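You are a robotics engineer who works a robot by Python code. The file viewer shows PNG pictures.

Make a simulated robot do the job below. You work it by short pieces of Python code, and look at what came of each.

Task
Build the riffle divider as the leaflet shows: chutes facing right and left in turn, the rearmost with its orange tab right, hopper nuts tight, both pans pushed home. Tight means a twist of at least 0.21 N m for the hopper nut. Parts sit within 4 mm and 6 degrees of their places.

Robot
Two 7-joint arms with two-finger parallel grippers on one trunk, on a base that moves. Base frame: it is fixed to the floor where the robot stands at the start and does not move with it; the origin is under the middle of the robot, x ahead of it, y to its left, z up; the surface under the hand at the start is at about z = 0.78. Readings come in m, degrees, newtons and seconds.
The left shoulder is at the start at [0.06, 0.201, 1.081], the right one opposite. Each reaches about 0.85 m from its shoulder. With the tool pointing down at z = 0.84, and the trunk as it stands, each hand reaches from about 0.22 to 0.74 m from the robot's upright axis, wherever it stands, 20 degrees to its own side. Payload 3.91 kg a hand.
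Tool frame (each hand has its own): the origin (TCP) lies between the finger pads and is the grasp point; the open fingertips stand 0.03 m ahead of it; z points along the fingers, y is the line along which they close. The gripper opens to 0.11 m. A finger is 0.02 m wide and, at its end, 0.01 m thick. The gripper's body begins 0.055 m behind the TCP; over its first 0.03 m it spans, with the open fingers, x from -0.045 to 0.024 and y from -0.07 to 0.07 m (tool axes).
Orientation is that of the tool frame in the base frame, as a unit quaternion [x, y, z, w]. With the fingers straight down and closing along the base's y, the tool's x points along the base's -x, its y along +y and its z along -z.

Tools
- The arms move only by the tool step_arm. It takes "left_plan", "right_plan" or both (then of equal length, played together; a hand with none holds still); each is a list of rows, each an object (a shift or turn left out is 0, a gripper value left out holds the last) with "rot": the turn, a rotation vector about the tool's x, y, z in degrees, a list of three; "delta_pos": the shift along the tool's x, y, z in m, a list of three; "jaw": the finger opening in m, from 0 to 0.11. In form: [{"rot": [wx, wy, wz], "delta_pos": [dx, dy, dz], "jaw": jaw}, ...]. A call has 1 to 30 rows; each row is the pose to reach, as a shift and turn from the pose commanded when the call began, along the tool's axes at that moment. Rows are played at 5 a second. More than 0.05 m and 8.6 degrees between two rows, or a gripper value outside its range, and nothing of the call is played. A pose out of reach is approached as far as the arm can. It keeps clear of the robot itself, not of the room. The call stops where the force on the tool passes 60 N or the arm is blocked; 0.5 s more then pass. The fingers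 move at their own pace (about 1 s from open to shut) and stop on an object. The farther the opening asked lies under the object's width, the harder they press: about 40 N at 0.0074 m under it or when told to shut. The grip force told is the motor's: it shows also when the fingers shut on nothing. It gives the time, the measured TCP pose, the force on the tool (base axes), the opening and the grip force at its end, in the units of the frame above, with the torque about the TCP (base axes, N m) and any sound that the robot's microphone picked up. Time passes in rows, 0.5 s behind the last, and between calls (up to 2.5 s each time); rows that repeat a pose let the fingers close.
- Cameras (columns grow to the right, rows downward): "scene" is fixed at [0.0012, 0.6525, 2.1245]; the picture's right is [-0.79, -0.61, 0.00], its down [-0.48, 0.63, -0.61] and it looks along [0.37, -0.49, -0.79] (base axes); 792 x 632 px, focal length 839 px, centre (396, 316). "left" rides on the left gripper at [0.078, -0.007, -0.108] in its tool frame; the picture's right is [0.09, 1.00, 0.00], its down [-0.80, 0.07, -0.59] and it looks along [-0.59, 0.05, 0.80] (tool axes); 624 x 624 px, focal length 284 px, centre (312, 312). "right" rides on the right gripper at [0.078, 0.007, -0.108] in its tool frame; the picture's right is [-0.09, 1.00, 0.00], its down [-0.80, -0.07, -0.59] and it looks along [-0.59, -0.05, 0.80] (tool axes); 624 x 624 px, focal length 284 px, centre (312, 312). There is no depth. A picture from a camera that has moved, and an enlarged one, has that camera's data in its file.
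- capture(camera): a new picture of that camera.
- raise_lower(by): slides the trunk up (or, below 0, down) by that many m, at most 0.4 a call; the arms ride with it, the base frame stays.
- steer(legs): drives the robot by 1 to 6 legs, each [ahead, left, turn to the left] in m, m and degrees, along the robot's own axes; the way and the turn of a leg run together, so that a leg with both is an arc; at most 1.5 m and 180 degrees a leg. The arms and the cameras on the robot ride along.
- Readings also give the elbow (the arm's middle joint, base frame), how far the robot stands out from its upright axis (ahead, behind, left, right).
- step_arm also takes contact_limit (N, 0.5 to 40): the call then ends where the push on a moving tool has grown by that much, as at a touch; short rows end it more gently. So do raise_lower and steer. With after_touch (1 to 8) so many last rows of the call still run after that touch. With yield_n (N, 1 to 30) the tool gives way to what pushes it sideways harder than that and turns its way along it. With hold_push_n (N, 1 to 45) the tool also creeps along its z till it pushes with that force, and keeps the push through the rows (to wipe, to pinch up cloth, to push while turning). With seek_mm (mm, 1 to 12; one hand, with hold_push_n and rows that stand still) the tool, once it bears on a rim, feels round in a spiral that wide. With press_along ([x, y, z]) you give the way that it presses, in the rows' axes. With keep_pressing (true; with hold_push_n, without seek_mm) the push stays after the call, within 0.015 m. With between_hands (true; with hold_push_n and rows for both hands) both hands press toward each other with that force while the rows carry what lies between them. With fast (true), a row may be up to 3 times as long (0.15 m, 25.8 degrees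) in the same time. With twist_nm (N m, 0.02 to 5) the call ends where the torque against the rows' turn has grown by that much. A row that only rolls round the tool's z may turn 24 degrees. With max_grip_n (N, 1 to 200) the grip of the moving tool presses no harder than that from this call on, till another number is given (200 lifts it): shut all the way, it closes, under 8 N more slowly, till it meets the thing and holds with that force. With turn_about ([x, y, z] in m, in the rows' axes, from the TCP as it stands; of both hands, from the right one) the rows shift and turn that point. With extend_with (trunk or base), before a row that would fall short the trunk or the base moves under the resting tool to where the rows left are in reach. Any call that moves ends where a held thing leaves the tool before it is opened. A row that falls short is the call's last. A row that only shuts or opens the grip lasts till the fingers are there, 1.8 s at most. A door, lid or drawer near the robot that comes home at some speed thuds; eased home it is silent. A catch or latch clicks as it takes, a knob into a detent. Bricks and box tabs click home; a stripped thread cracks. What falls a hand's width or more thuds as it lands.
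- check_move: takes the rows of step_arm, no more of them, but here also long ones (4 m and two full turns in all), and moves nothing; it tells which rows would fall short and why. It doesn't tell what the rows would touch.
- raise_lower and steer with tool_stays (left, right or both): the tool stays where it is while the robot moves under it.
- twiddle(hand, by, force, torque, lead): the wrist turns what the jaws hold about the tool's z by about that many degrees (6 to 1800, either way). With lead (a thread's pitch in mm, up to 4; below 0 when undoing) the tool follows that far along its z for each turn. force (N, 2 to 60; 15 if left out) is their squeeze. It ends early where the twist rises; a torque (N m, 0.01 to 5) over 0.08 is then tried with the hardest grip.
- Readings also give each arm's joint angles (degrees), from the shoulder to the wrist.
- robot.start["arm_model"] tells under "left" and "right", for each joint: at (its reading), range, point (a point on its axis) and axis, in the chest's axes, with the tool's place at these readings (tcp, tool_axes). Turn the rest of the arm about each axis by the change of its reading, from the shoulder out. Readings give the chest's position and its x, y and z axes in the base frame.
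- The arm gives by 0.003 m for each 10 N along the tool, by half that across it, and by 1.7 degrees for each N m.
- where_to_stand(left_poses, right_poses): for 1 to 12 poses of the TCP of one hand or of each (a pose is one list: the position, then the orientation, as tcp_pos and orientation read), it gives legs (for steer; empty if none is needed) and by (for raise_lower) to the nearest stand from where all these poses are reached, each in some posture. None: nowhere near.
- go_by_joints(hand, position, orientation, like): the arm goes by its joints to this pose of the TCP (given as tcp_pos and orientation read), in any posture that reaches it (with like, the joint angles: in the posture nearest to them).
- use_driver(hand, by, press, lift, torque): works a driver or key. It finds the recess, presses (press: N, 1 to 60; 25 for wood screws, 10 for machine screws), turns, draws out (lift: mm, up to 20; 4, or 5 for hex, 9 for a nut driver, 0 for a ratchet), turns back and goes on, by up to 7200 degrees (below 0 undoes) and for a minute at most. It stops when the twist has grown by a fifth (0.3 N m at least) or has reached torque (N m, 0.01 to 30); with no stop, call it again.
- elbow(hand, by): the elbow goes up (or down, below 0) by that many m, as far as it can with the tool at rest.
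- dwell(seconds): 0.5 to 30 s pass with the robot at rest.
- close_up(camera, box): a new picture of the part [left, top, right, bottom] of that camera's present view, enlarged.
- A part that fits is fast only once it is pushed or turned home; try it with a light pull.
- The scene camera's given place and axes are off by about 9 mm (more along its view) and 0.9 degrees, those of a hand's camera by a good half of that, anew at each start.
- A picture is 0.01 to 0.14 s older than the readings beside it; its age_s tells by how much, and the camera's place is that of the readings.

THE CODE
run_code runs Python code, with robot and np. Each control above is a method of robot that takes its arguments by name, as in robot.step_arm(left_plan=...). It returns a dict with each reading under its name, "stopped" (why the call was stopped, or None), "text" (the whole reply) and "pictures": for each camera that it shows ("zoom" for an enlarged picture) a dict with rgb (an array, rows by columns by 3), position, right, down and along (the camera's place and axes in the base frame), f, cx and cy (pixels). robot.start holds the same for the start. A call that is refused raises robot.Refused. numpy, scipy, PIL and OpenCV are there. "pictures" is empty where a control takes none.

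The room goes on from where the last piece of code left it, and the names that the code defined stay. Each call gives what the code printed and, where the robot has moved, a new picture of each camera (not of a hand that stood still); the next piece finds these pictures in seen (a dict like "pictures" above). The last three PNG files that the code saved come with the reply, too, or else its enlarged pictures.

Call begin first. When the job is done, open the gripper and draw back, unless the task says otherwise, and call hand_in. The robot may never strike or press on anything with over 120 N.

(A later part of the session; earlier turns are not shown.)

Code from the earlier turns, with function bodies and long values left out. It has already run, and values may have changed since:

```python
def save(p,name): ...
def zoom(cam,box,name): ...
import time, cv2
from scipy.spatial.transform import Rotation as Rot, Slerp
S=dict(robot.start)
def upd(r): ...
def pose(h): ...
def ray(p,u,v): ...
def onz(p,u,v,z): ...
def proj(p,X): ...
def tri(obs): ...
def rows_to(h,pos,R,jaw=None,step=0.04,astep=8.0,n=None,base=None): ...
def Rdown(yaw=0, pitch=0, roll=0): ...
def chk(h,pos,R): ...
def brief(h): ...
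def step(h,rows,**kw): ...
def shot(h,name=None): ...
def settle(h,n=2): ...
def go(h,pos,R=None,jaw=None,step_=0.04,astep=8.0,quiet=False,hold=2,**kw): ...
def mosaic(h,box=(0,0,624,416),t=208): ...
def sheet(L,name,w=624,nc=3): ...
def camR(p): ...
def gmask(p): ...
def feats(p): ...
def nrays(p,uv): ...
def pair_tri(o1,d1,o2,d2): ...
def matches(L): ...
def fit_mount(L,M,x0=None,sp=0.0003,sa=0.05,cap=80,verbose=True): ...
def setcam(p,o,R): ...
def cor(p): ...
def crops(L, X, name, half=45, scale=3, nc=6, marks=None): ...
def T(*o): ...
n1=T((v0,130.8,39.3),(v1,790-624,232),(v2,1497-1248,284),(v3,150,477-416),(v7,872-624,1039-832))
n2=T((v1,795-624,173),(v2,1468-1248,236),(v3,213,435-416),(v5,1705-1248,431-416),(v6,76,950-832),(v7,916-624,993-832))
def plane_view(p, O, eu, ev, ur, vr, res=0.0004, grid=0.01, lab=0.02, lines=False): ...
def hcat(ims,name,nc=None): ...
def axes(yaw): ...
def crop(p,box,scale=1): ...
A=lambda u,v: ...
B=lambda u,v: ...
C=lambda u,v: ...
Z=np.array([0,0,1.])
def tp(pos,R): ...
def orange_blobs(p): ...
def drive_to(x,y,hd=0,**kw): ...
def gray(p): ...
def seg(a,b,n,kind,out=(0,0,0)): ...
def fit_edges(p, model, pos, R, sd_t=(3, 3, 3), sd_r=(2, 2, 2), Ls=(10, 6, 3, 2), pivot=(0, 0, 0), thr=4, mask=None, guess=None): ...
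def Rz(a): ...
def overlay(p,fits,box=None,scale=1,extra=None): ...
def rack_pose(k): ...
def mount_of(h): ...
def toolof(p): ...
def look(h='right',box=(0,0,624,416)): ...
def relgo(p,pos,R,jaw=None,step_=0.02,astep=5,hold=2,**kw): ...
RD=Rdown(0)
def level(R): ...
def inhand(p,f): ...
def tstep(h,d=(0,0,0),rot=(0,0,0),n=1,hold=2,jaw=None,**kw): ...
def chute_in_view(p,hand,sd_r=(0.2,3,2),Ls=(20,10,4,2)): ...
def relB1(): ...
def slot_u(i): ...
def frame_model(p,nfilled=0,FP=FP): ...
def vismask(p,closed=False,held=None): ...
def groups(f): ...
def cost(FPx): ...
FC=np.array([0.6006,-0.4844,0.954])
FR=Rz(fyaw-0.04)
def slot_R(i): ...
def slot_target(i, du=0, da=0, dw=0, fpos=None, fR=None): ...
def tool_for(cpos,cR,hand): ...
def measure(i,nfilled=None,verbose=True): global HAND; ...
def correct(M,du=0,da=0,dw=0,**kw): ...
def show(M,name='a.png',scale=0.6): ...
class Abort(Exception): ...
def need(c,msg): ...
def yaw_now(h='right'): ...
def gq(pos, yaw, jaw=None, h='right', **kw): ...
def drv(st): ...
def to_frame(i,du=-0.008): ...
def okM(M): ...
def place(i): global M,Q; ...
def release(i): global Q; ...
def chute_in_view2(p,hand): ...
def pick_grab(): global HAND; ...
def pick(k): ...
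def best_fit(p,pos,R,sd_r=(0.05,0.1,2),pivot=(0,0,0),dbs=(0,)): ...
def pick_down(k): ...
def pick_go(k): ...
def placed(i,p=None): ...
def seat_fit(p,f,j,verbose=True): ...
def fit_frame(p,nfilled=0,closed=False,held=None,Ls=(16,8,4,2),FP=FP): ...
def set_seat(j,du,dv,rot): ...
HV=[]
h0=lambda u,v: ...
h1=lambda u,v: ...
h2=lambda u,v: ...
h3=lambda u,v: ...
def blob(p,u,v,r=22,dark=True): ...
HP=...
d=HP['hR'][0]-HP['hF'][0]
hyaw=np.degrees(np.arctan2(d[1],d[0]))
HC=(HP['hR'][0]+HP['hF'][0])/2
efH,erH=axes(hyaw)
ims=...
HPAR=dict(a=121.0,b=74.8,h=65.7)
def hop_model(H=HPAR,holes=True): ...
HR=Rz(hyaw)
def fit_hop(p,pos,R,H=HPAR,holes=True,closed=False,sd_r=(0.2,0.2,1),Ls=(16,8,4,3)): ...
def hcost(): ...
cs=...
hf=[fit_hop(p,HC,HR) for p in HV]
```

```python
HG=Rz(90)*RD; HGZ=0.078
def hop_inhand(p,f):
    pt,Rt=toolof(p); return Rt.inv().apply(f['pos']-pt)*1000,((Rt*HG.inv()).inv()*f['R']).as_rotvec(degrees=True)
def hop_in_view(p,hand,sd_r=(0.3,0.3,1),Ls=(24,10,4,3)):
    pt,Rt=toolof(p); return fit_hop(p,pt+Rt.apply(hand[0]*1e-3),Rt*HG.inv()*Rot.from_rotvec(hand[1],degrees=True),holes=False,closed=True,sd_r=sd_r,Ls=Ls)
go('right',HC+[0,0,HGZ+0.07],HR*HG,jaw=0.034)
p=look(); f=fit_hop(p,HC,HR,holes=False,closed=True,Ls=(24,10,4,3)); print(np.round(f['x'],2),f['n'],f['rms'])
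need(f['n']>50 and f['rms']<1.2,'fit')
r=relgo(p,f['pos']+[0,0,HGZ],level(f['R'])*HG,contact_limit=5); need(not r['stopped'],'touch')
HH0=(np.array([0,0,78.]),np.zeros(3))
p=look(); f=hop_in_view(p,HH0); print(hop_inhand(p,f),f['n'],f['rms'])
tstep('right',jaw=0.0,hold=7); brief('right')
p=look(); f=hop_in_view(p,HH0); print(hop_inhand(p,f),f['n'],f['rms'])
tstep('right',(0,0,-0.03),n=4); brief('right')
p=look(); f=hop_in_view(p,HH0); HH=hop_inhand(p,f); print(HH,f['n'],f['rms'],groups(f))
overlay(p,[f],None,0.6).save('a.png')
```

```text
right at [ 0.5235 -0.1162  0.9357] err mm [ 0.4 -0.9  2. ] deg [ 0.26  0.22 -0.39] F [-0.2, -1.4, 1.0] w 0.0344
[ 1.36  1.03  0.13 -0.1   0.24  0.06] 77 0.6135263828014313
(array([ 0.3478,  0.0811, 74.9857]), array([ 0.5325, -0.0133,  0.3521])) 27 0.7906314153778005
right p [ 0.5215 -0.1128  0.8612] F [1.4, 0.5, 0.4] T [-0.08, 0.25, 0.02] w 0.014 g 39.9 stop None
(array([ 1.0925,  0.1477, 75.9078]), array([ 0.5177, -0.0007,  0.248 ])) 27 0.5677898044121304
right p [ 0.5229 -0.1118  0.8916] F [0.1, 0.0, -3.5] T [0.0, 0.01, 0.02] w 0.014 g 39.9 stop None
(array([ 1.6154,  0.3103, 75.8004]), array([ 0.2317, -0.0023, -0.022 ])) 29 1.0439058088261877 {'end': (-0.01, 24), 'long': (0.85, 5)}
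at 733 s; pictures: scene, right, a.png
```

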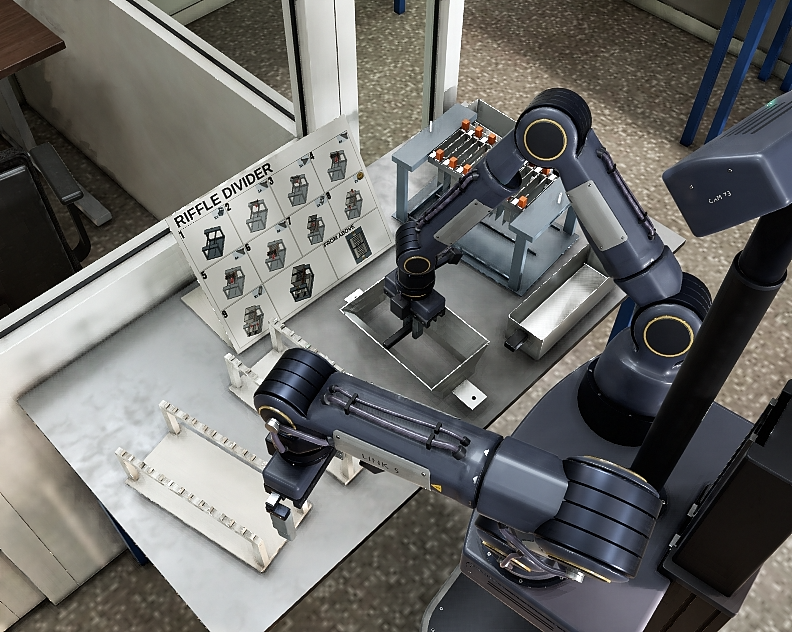

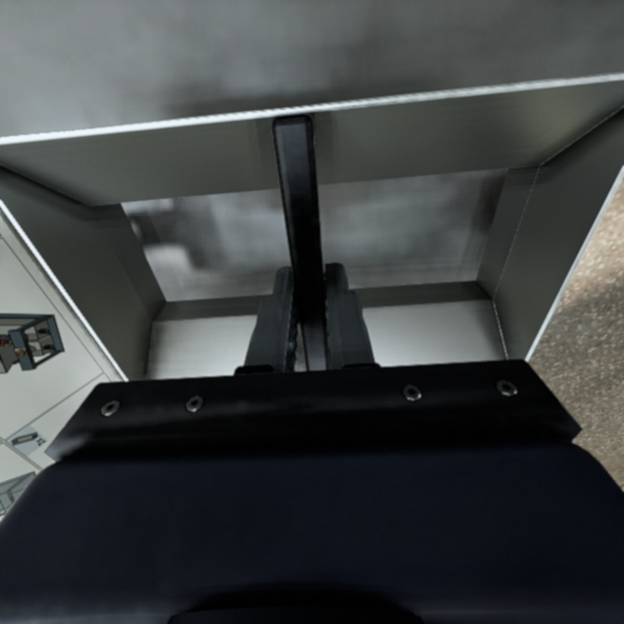

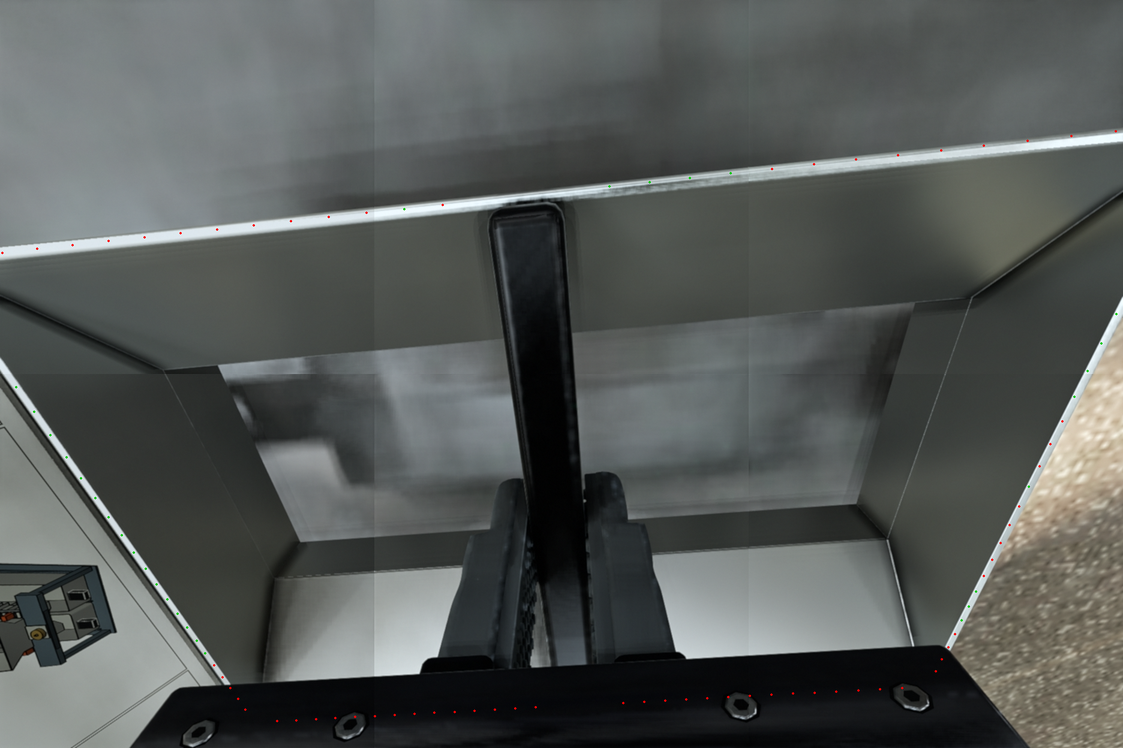

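```python
def hop_model(H=HPAR,holes=True):
    M=[];G=[]
    def add(s,g): M.extend(s); G.extend([g]*len(s))
    for s in(1,-1):
        for e in (1,-1):
            b=s*(H['b']+e*1.05); a=s*(H['a']+e*0.8)
            add(seg((12,b,H['h']),(116,b,H['h']),14,1,(0,s*e,0))+seg((-12,b,H['h']),(-116,b,H['h']),14,1,(0,s*e,0)),'long%+d'%e)
            add(seg((a,-70,H['h']),(a,70,H['h']),24,1,(s*e,0,0)),'end%+d'%e)
    return M,np.array(G)
f=hop_in_view(p,HH0,sd_r=(0.3,0.3,1)); HH=hop_inhand(p,f); print(HH,f['n'],f['rms'],groups(f))
go('right',[0.523,-0.115,1.13],HR*HG)
gq([0.55,-0.16,1.13],87)
p=look(); f=hop_in_view(p,HH,sd_r=(0.3,0.3,1)); HH=hop_inhand(p,f); print(HH,f['n'],f['rms'],groups(f))
gq([0.57,-0.24,1.13],87)
drv((0.04,-0.28))
def hop_tool(du,dv,dw,fpos=None,fR=None,hand=None):
    fpos=FC if fpos is None else fpos; fR=FR if fR is None else fR; hand=hand or HH
    Rt=fR*Rot.from_rotvec(hand[1],degrees=True).inv()*HG
    return fpos+fR.apply(np.array([du,dv,dw])*1e-3)-Rt.apply(hand[0]*1e-3),Rt
tp_,tR=hop_tool(0,0,70); print(tp_)
go('right',[tp_[0],tp_[1],1.13],tR); go('right',tp_,tR)
p=look(); f=hop_in_view(p,HH,sd_r=(0.3,0.3,1)); print(hop_inhand(p,f),f['n'],f['rms'])
overlay(p,[f],None,0.6).save('a.png')
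```

```text
(array([ 1.4468,  0.1399, 75.6995]), array([ 0.0224,  0.0547, -0.1732])) 109 1.5387843492411442 {'end+1': (-0.74, 28), 'end-1': (-1.09, 32), 'long+1': (1.9, 24), 'long-1': (0.28, 25)}
right at [ 0.5219 -0.1142  1.1287] err mm [-1.1  0.8 -1.3] deg [-0.1  -0.24  0.19] F [-0.7, 0.4, -3.4] w 0.014
(array([ 1.4311,  0.4958, 75.8938]), array([ 0.0255, -0.1781, -0.1789])) 101 1.1139522167130096 {'end+1': (-1.1, 19), 'end-1': (-0.35, 32), 'long+1': (1.53, 24), 'long-1': (0.18, 26)}
base [0.0438, -0.2846, 0.2] stop None t 739.9
[ 0.6014 -0.483   1.0999]
right at [ 0.601  -0.4809  1.1307] err mm [-0.4  2.1  0.7] deg [ 0.26 -0.1   0.07] F [-0.5, 0.4, -4.2] w 0.014
right at [ 0.6008 -0.4846  1.0982] err mm [-0.6 -1.6 -1.7] deg [-0.22  0.07 -0.01] F [0.6, -0.6, -3.7] w 0.014
(array([ 1.3499,  0.5888, 75.8623]), array([ 0.0707, -0.2822, -0.188 ])) 112 1.2372396119005833
at 742 s; pictures: scene, right, left, a.png
```

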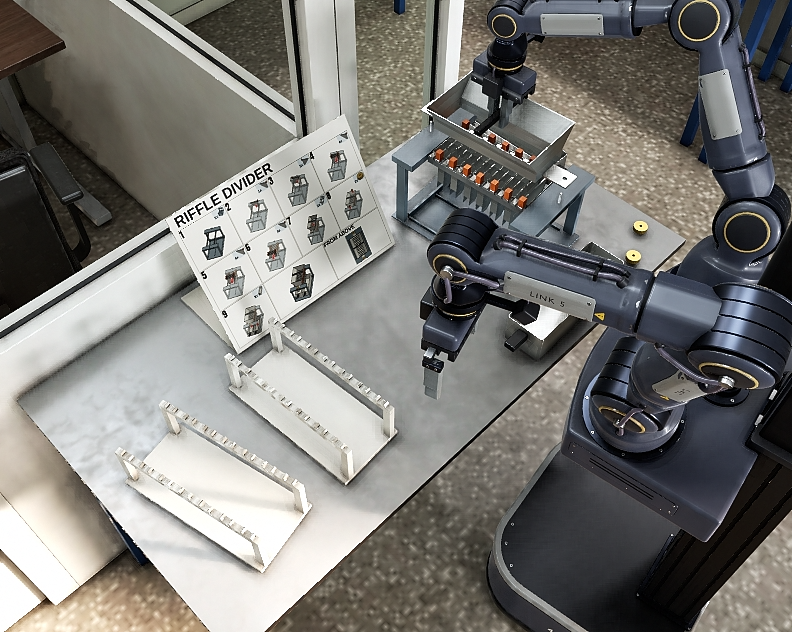

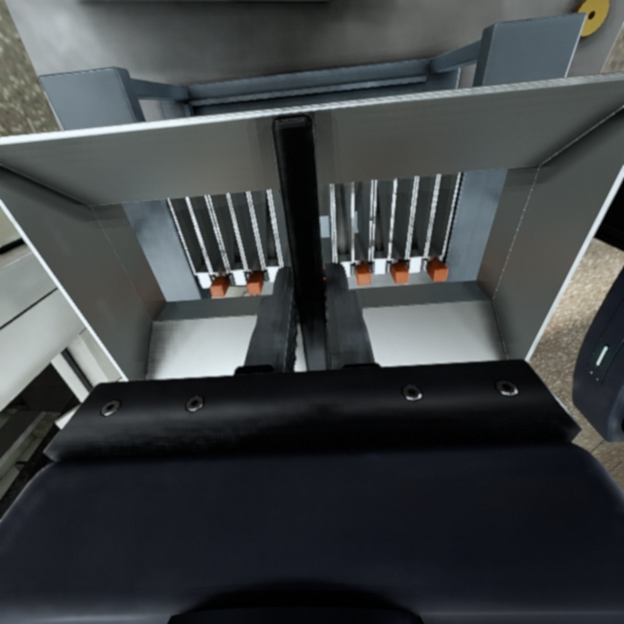

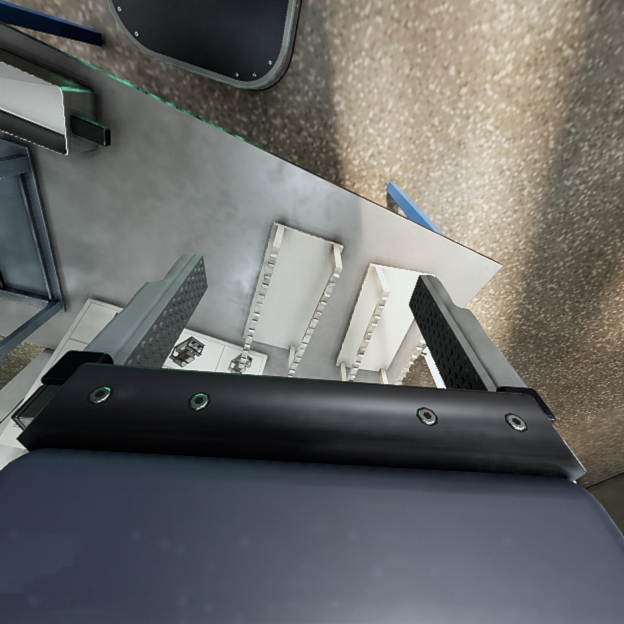

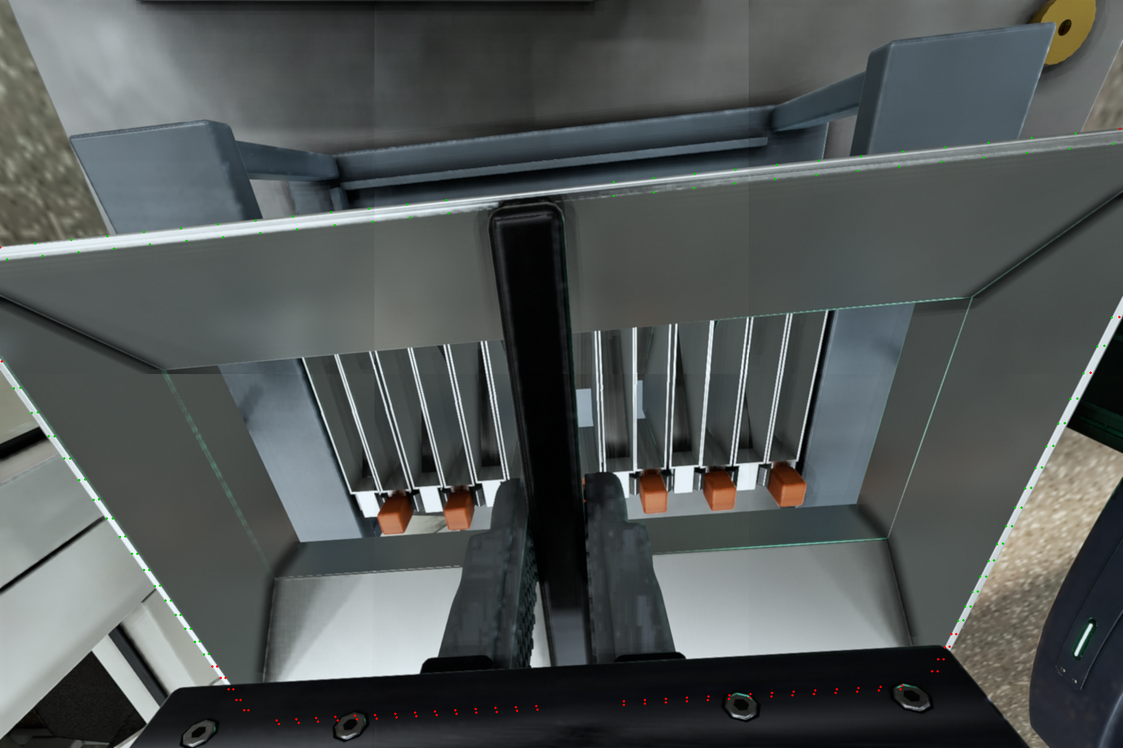

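```python
vismask0=vismask
def vismask(p,closed=False,held=None):
    if held is None or not held.get('hop'): return vismask0(p,closed,held)
    base=vismask0(p,closed,None); H,Wd=p['rgb'].shape[:2]
    pr=lambda L:proj(p,held['pos']+held['R'].apply(np.array(L,float)*1e-3)).astype(np.int32)
    m=np.full((H,Wd),255,np.uint8)
    cv2.fillConvexPoly(m,cv2.convexHull(pr([(a*122,b*76,66) for a in(1,-1) for b in(1,-1)]+[(a*122,b*42,-2) for a in(1,-1) for b in(1,-1)])),0)
    cv2.fillConvexPoly(m,cv2.convexHull(pr([(a*120,b*39,-2) for a in(1,-1) for b in(1,-1)])),255)
    cv2.fillConvexPoly(m,cv2.convexHull(pr([(a*8,b*74,w) for a in(1,-1) for b in(1,-1) for w in(64,77)])),0)
    m=cv2.erode(m,np.ones((13,13),np.uint8))
    return lambda uv: base(uv)&(m[np.clip(uv[:,1].astype(int),0,H-1),np.clip(uv[:,0].astype(int),0,Wd-1)]>0)
def hmeasure():
    p=look(); c=hop_in_view(p,HH,sd_r=(0.1,0.1,0.5),Ls=(10,4,3)); c['hop']=True; hnd=hop_inhand(p,c)
    f=fit_frame(p,14,closed=True,held=c); d=f['R'].inv().apply(c['pos']-f['pos'])*1000; rv=(f['R'].inv()*c['R']).as_rotvec(degrees=True)
    print('hopper',np.round(d,2),np.round(rv,2),'| hand',np.round(hnd[0],1),np.round(hnd[1],2),c['n'],round(c['rms'],2),'| frame',np.round(f['x'],1),f['n'],round(f['rms'],2),S['right_wrist_force'],S['right_torque'])
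    return dict(p=p,c=c,f=f,hand=hnd,d=d,rv=rv)
def hcorrect(M,du,dv,dw,**kw): return relgo(M['p'],*hop_tool(du,dv,dw,M['f']['pos'],M['f']['R'],M['hand']),**kw)
M=hmeasure(); print(groups(M['f'])); show(M,'a.png',0.7)
hcorrect(M,0,0,50,contact_limit=4); M=hmeasure()
hcorrect(M,0.3*M['d'][0],0.3*M['d'][1],41,contact_limit=4); M=hmeasure()
zoom('scene',[520,140,600,220],'b.png');
```

```text
hopper [ 0.19 -3.85 70.45] [-0.38  0.04  0.04] | hand [ 1.4  0.5 75.9] [ 0.06 -0.19 -0.19] 113 1.27 | frame [ 0.5  1.7 -1.3 -0.  -0.   0.1] 138 0.55 [0.6, -0.6, -3.7] [0.04, 0.0, 0.0]
{'be': (-0.18, 9), 'bo+1': (-0.17, 1), 'bo-1': (-0.58, 1), 'ch': (-0.03, 127)}
hopper [ 1.17  1.76 48.81] [0.4  0.24 0.08] | hand [ 1.3  0.5 75.9] [ 0.08 -0.21 -0.2 ] 110 1.19 | frame [ 1.9  1.1 -0.6  0.  -0.1  0.1] 152 0.63 [-0.1, -0.1, -2.8] [0.03, 0.03, 0.0]
hopper [ 0.53  0.25 40.96] [-0.21 -0.1   0.09] | hand [ 1.3  0.5 75.9] [ 0.07 -0.2  -0.2 ] 110 1.24 | frame [2.5 0.8 1.5 0.1 0.  0.1] 159 0.59 [0.3, 0.7, -3.7] [0.01, 0.01, -0.01]
at 744 s; pictures: scene, right, a.png, b.png
```

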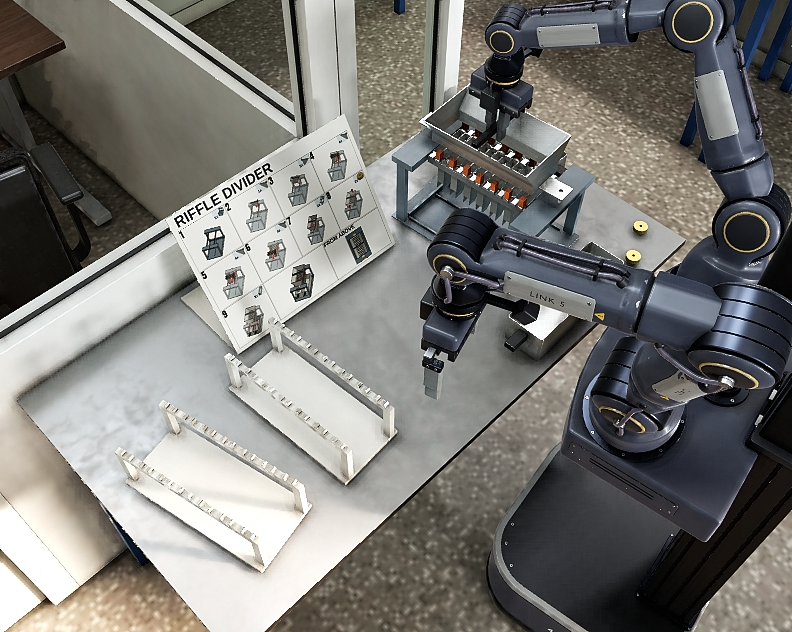

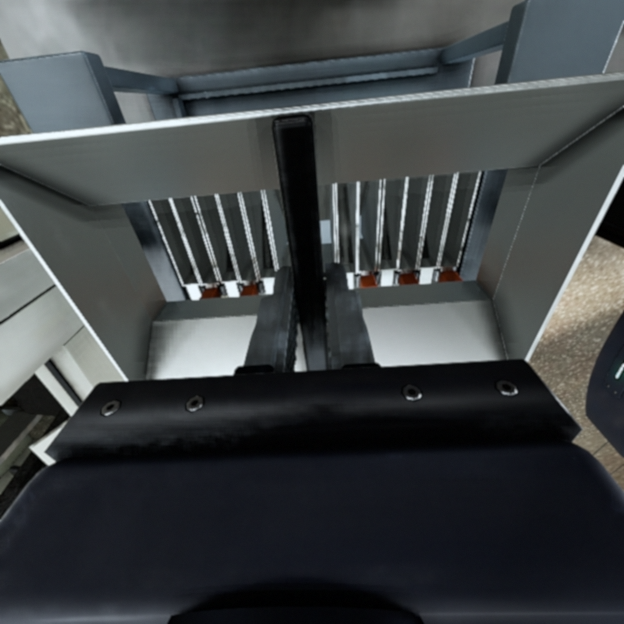

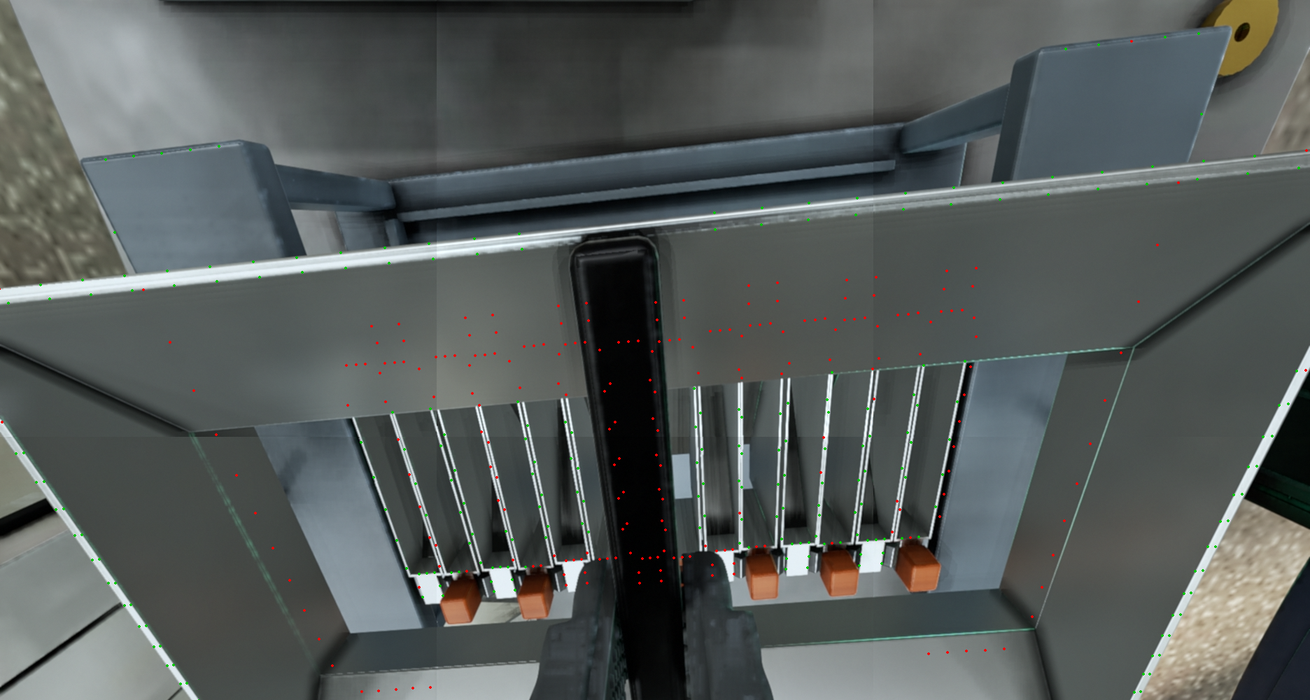

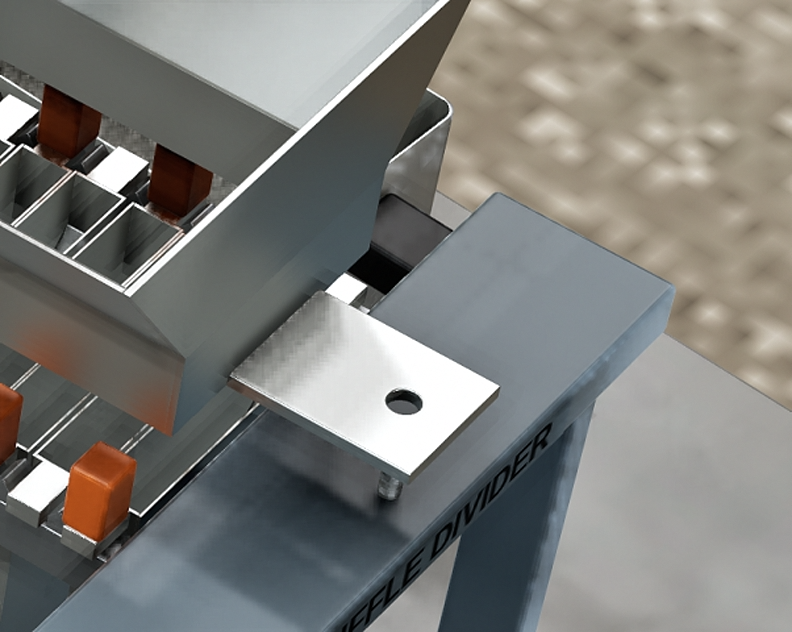

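```python
r=hcorrect(M,0.2,0.1,28,step_=0.002,contact_limit=4); M=hmeasure()
a=zoom('scene',[530,160,590,220],'b.png'); b=zoom('scene',[405,95,465,155],'b.png')
sheet([a,b],'b.png',w=600,nc=2)
```

```text
hopper [ 0.72 -0.13 27.8 ] [-0.13 -0.06  0.11] | hand [ 1.3  0.5 75.9] [ 0.08 -0.2  -0.19] 110 1.22 | frame [ 1.5  1.3  0.1  0.1  0.  -0.1] 147 0.64 [0.1, 0.1, -3.7] [0.0, -0.01, -0.03]
at 746 s; pictures: scene, right, b.png
```

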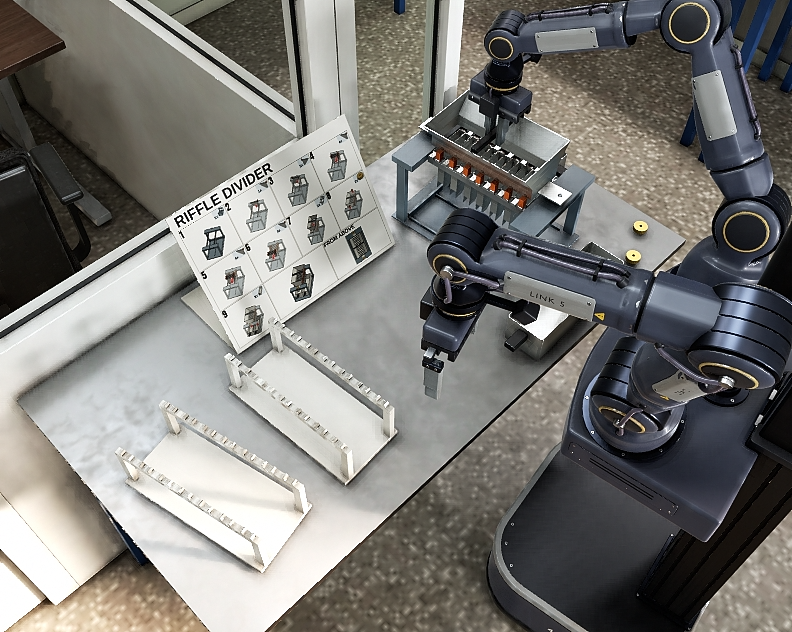

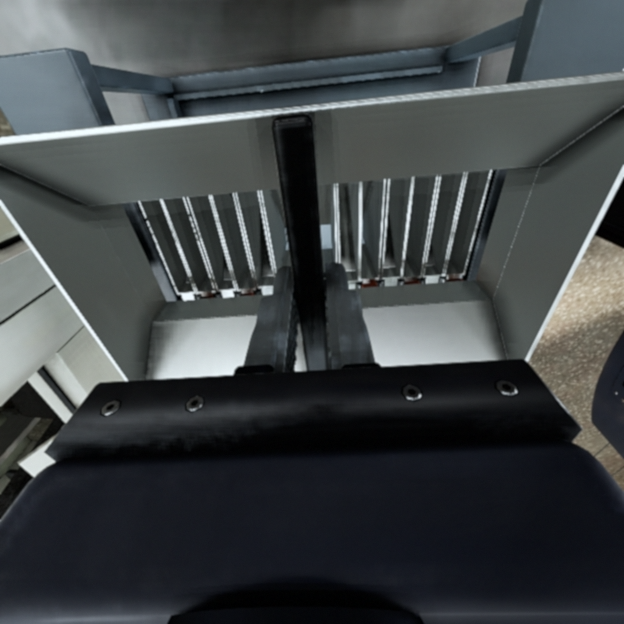

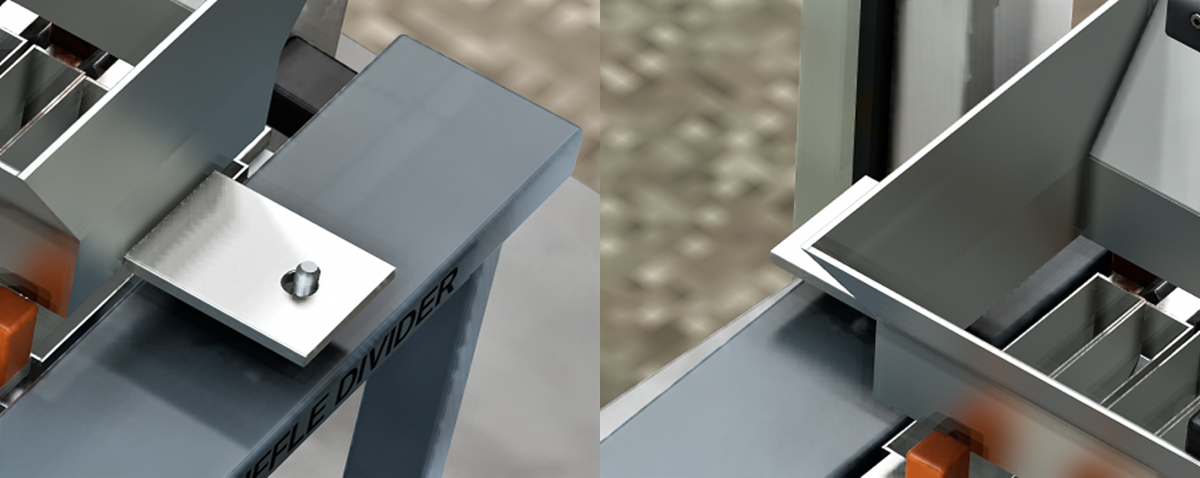

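```python
r=hcorrect(M,0.0,0.0,9,step_=0.002,contact_limit=7); M=hmeasure()
need(M['d'][2]<13.5,'hopper not down')
tstep('right',jaw=0.034,hold=6); brief('right')
r=tstep('right',(0,0,-0.08),n=5,contact_limit=5)
gq([0.60,-0.46,1.16],40,jaw=0.06); gq([0.50,-0.48,1.12],-3,jaw=0.11); pF=look()
gq([0.66,-0.50,1.16],-50); 
print(chk('right',[0.745,-0.55,1.10],Rdown(-93)))
print(chk('right',[0.762,-0.493,1.01],Rdown(-3)))
print(chk('right',[0.762,-0.493,1.08],Rdown(-3)))
sheet([pF],'a.png',w=1248,nc=1)
```

```text
!! stopped in row 11 (right hand): the force on the tool changed by as much as was asked; the commanded pose now lies on the row's line, as far along as the tool got
hopper [ 0.87  1.93 14.42] [-0.   -0.23 -0.33] | hand [ 1.3  0.3 75.8] [ 0.07 -0.2  -0.17] 114 1.2 | frame [ 2.  -0.5 -0.7  0.  -0.1 -0. ] 108 0.64 [-0.7, -0.8, -2.6] [-0.01, -0.09, -0.01]
Traceback (most recent call last):
  File "code57", line 3, in <module>
    need(M['d'][2]<13.5,'hopper not down')
    ~~~~^^^^^^^^^^^^^^^^^^^^^^^^^^^^^^^^^^
  File "code36", line 4, in need
    if not c: raise Abort(msg)
              ^^^^^^^^^^^^^^^^
Abort: hopper not down
at 749 s; pictures: scene, right, 1537_zoom.png, 1538_zoom.png, 1539_zoom.png
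```

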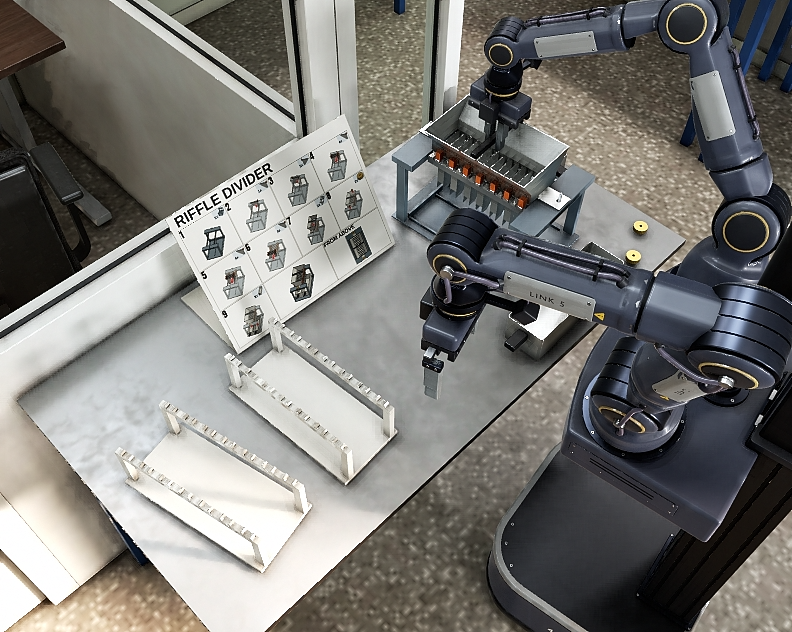

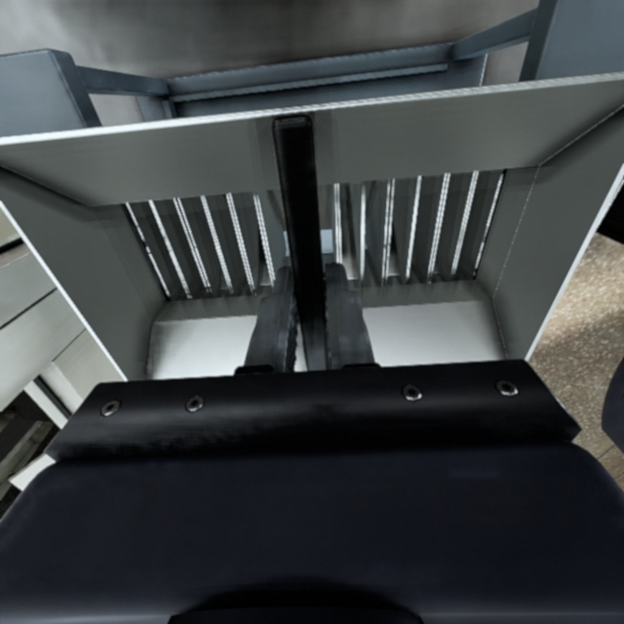

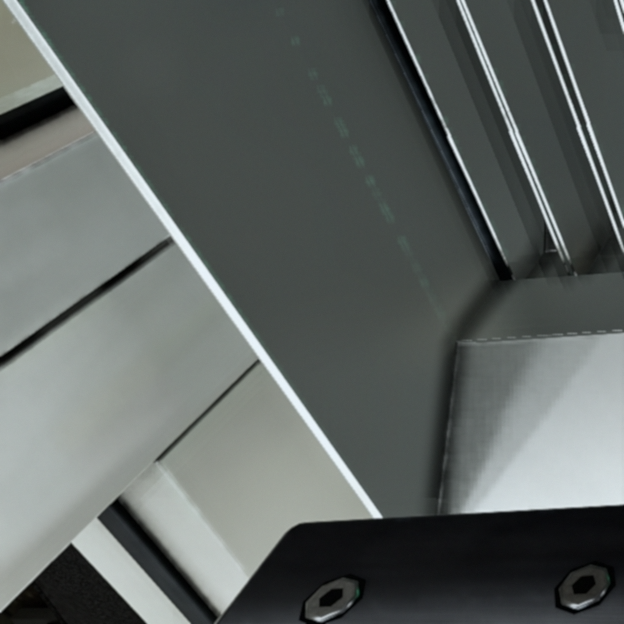

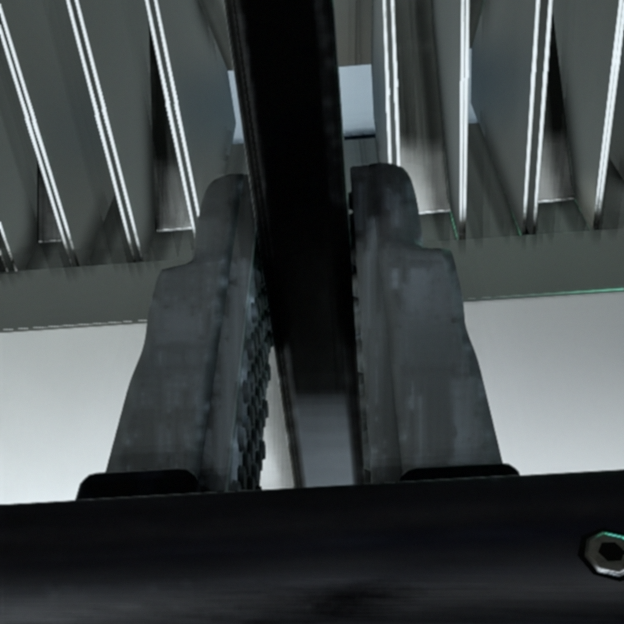

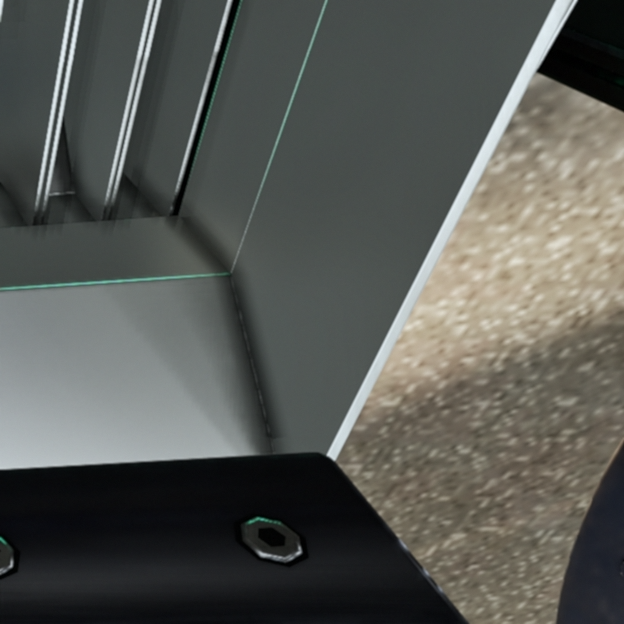

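```python
r=tstep('right',(0,0,0.004),n=4,contact_limit=9); brief('right'); upd(robot.dwell(seconds=1)); print(S.get('right_mean force'),S['right_torque'])
M=hmeasure()
a=zoom('scene',[528,175,578,225],'b.png'); b=zoom('scene',[405,110,455,160],'b.png')
sheet([a,b],'b.png',w=700,nc=2)
```

```text
right p [ 0.6026 -0.4828  1.0443] F [-2.0, 1.2, 2.0] T [-0.21, 0.06, 0.08] w 0.014 g 39.8 stop None
[-1.61, 0.05, 3.49] [0.17, 0.18, -0.06]
hopper [ 1.13  1.56 14.36] [ 0.01 -0.13 -0.36] | hand [ 1.3  0.  75.8] [ 0.1  -0.2  -0.18] 113 1.29 | frame [ 2.  -0.2 -0.7  0.  -0.1 -0. ] 109 0.62 [-2.0, -1.0, 4.4] [0.17, 0.18, -0.06]
at 751 s; pictures: scene, b.png
```

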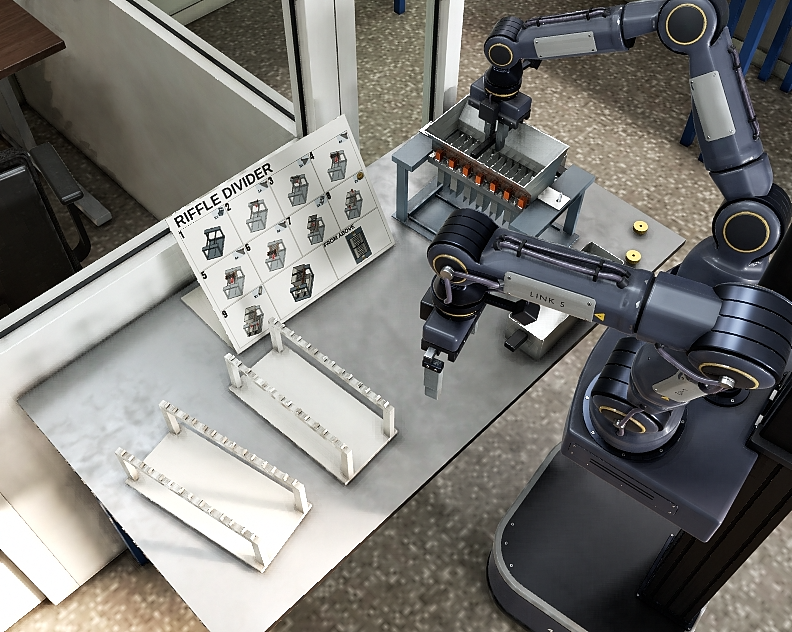

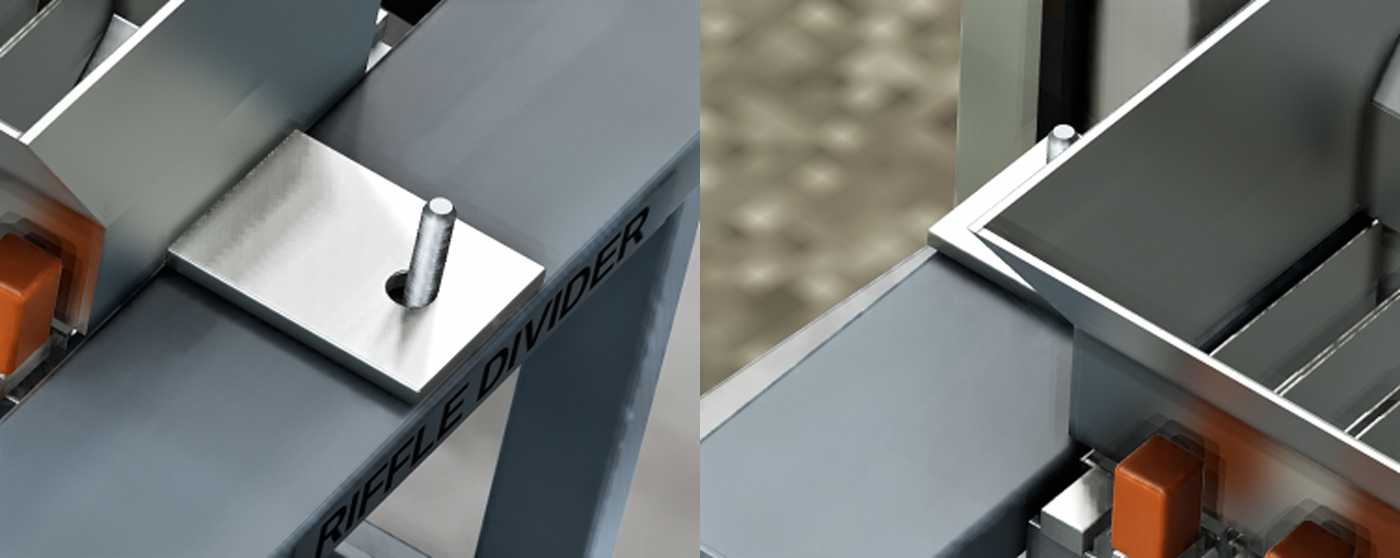

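```python
tstep('right',(0,0,-0.004),n=2); M=hmeasure()
hcorrect(M,0,0.3,M['d'][2]); M=hmeasure()
tstep('right',(0,0,0.004),n=4,contact_limit=6); M=hmeasure()
tstep('right',jaw=0.034,hold=6); brief('right')
r=tstep('right',(0,0,-0.08),n=5,contact_limit=5)
gq([0.58,-0.47,1.15],40,jaw=0.06); gq([0.49,-0.485,1.10],-3,jaw=0.11); pF=look()
for pos,R in [([0.762,-0.493,1.005],Rdown(-3)),([0.762,-0.493,1.08],Rdown(-3)),([0.762,-0.493,1.005],Rdown(-93)),([0.442,-0.476,1.005],Rdown(-3))]:
    print(pos,chk('right',pos,R)[:300])
sheet([pF],'a.png',w=1248,nc=1)
```

```text
hopper [ 0.79  1.77 14.36] [ 0.01 -0.15 -0.36] | hand [ 1.2  0.1 75.8] [ 0.12 -0.2  -0.17] 112 1.27 | frame [ 2.  -0.1 -0.6  0.  -0.1  0. ] 107 0.58 [0.3, -0.1, -3.2] [0.0, -0.07, -0.01]
hopper [ 0.94 -1.16 14.55] [ 0.   -0.07  0.14] | hand [ 1.3  0.  75.8] [ 0.11 -0.2  -0.15] 111 1.26 | frame [ 1.3  1.  -0.7 -0.   0.  -0.1] 105 0.64 [0.1, -0.3, -3.9] [0.03, -0.01, -0.04]
stopped: stopped in row 4 (right hand): the force on the tool changed by as much as was asked; the commanded pose now lies on the row's line, as far along as the tool got
hopper [ 0.12 -0.64 14.39] [-0.01 -0.17  0.13] | hand [ 1.2  0.2 75.8] [ 0.13 -0.2  -0.18] 112 1.22 | frame [ 1.9  1.2 -1.3  0.   0.1 -0.1] 106 0.6 [0.0, 0.5, -4.0] [0.01, -0.04, -0.01]
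right p [ 0.601  -0.4829  1.045 ] F [0.0, 1.0, 0.2] T [-0.04, -0.01, 0.03] w 0.0337 g 0.1 stop None
[0.762, -0.493, 1.005] right hand would fall short: row 6 (row 6: joint 4 at its end (1 is at the shoulder); short by 0.012 m and 0.0 degrees; no clear posture reaches the last pose from here; it does with the base 0.1 m ahead and 0.0 to the left; it does with the tool turned by [20.0, -22.0, 0.0] degrees about the base a
[0.762, -0.493, 1.08] right hand would fall short: row 6 (row 6: joint 4 at its end (1 is at the shoulder); short by 0.026 m and 0.0 degrees; no clear posture reaches the last pose from here; it does with the base 0.1 m ahead and 0.0 to the left; it does with the tool turned by [20.0, -22.0, 0.0] degrees about the base a
[0.762, -0.493, 1.005] right hand would fall short: row 10 (row 10: joint 4 at its end (1 is at the shoulder); short by 0.012 m and 4.0 degrees; no clear posture reaches the last pose from here; it does with the base 0.1 m ahead and 0.0 to the left; it does with the tool turned by [20.0, -22.0, 0.0] degrees about the base
[0.442, -0.476, 1.005] every row is in reach
at 763 s; pictures: scene, right, a.png
```

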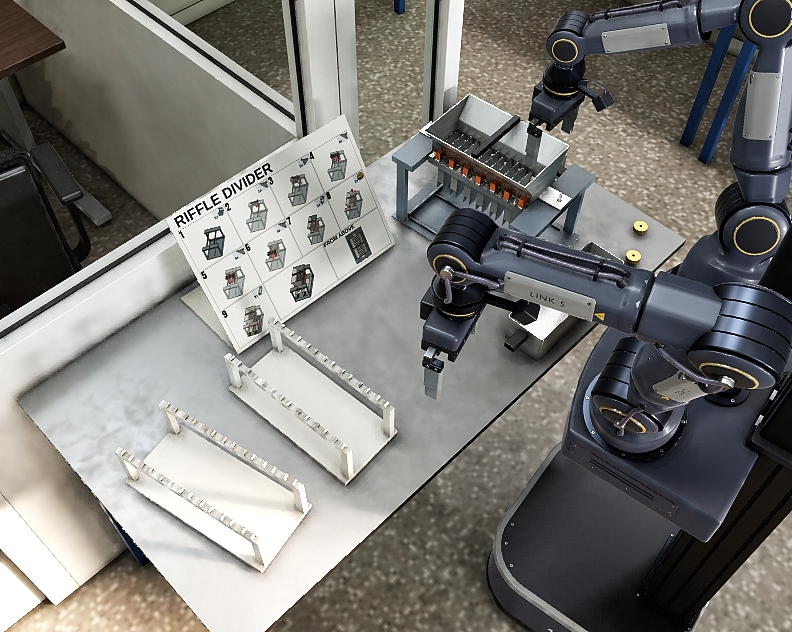

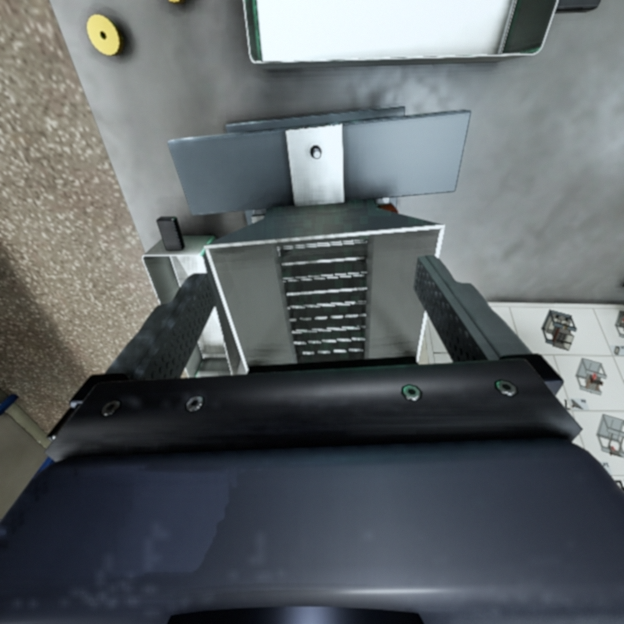

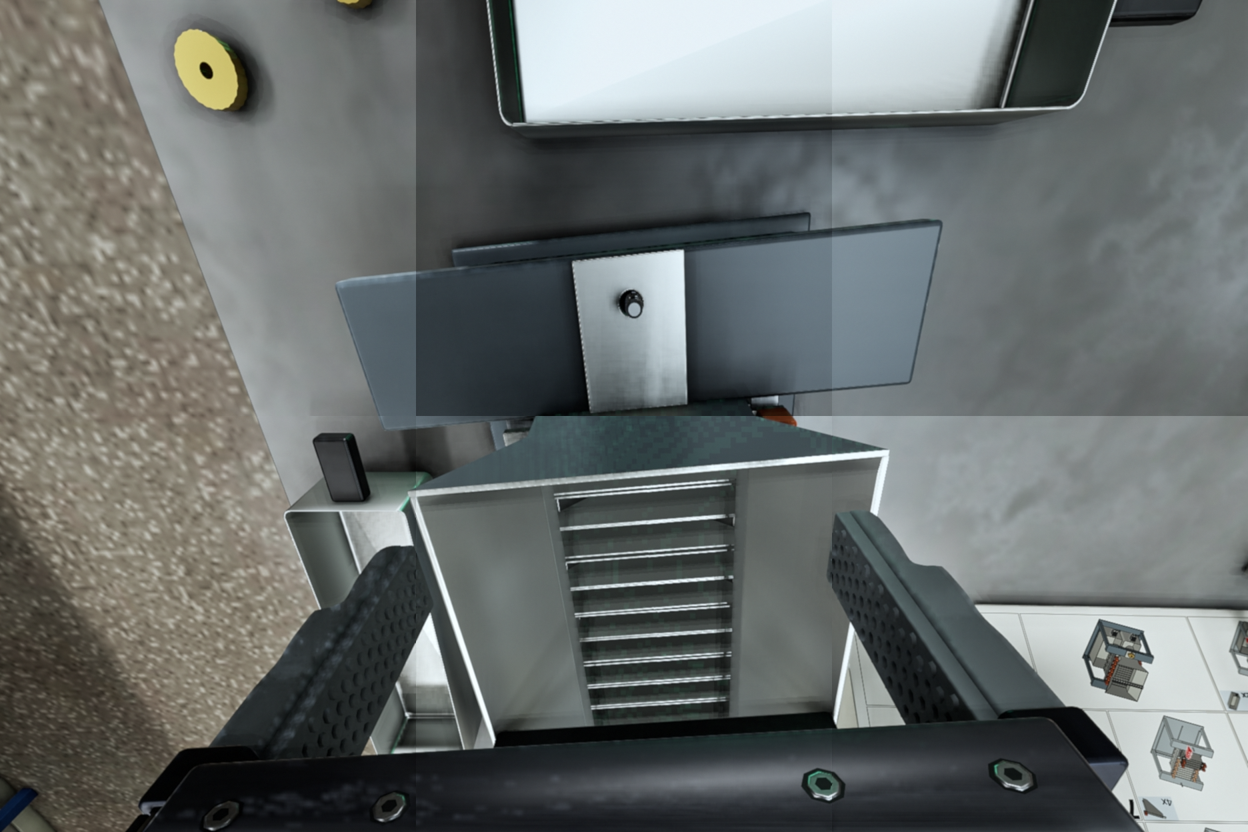

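```python
N1,N2=n1[0],n2[0]
gq([0.40,-0.60,1.08],-3)
for pos in ([*N1[:2],0.812],[*N2[:2],0.812]):
    for yw in (0,-45,-90): print(np.round(pos,3),yw,chk('right',pos,Rdown(yw))[:200])
gq([0.345,-0.67,0.93],-3); NV=[look()]
gq([0.32,-0.68,0.92],-93); NV.append(look())
hcat([plane_view(p,N1,np.array([0,-1.,0]),np.array([1.,0,0]),(-0.03,0.03),(-0.03,0.03),res=0.0001,grid=0.001,lab=0.005) for p in NV]+[plane_view(NV[0],N1-[0.016,0,0],np.array([0,-1.,0]),Z,(-0.03,0.03),(-0.03,0.03),res=0.0001,grid=0.001,lab=0.005)],'a.png')
```

```text
[ 0.326 -0.685  0.812] 0 every row is in reach
[ 0.326 -0.685  0.812] -45 every row is in reach
[ 0.326 -0.685  0.812] -90 every row is in reach
[ 0.299 -0.598  0.812] 0 every row is in reach
[ 0.299 -0.598  0.812] -45 every row is in reach
[ 0.299 -0.598  0.812] -90 every row is in reach
at 770 s; pictures: scene, right, a.png
```

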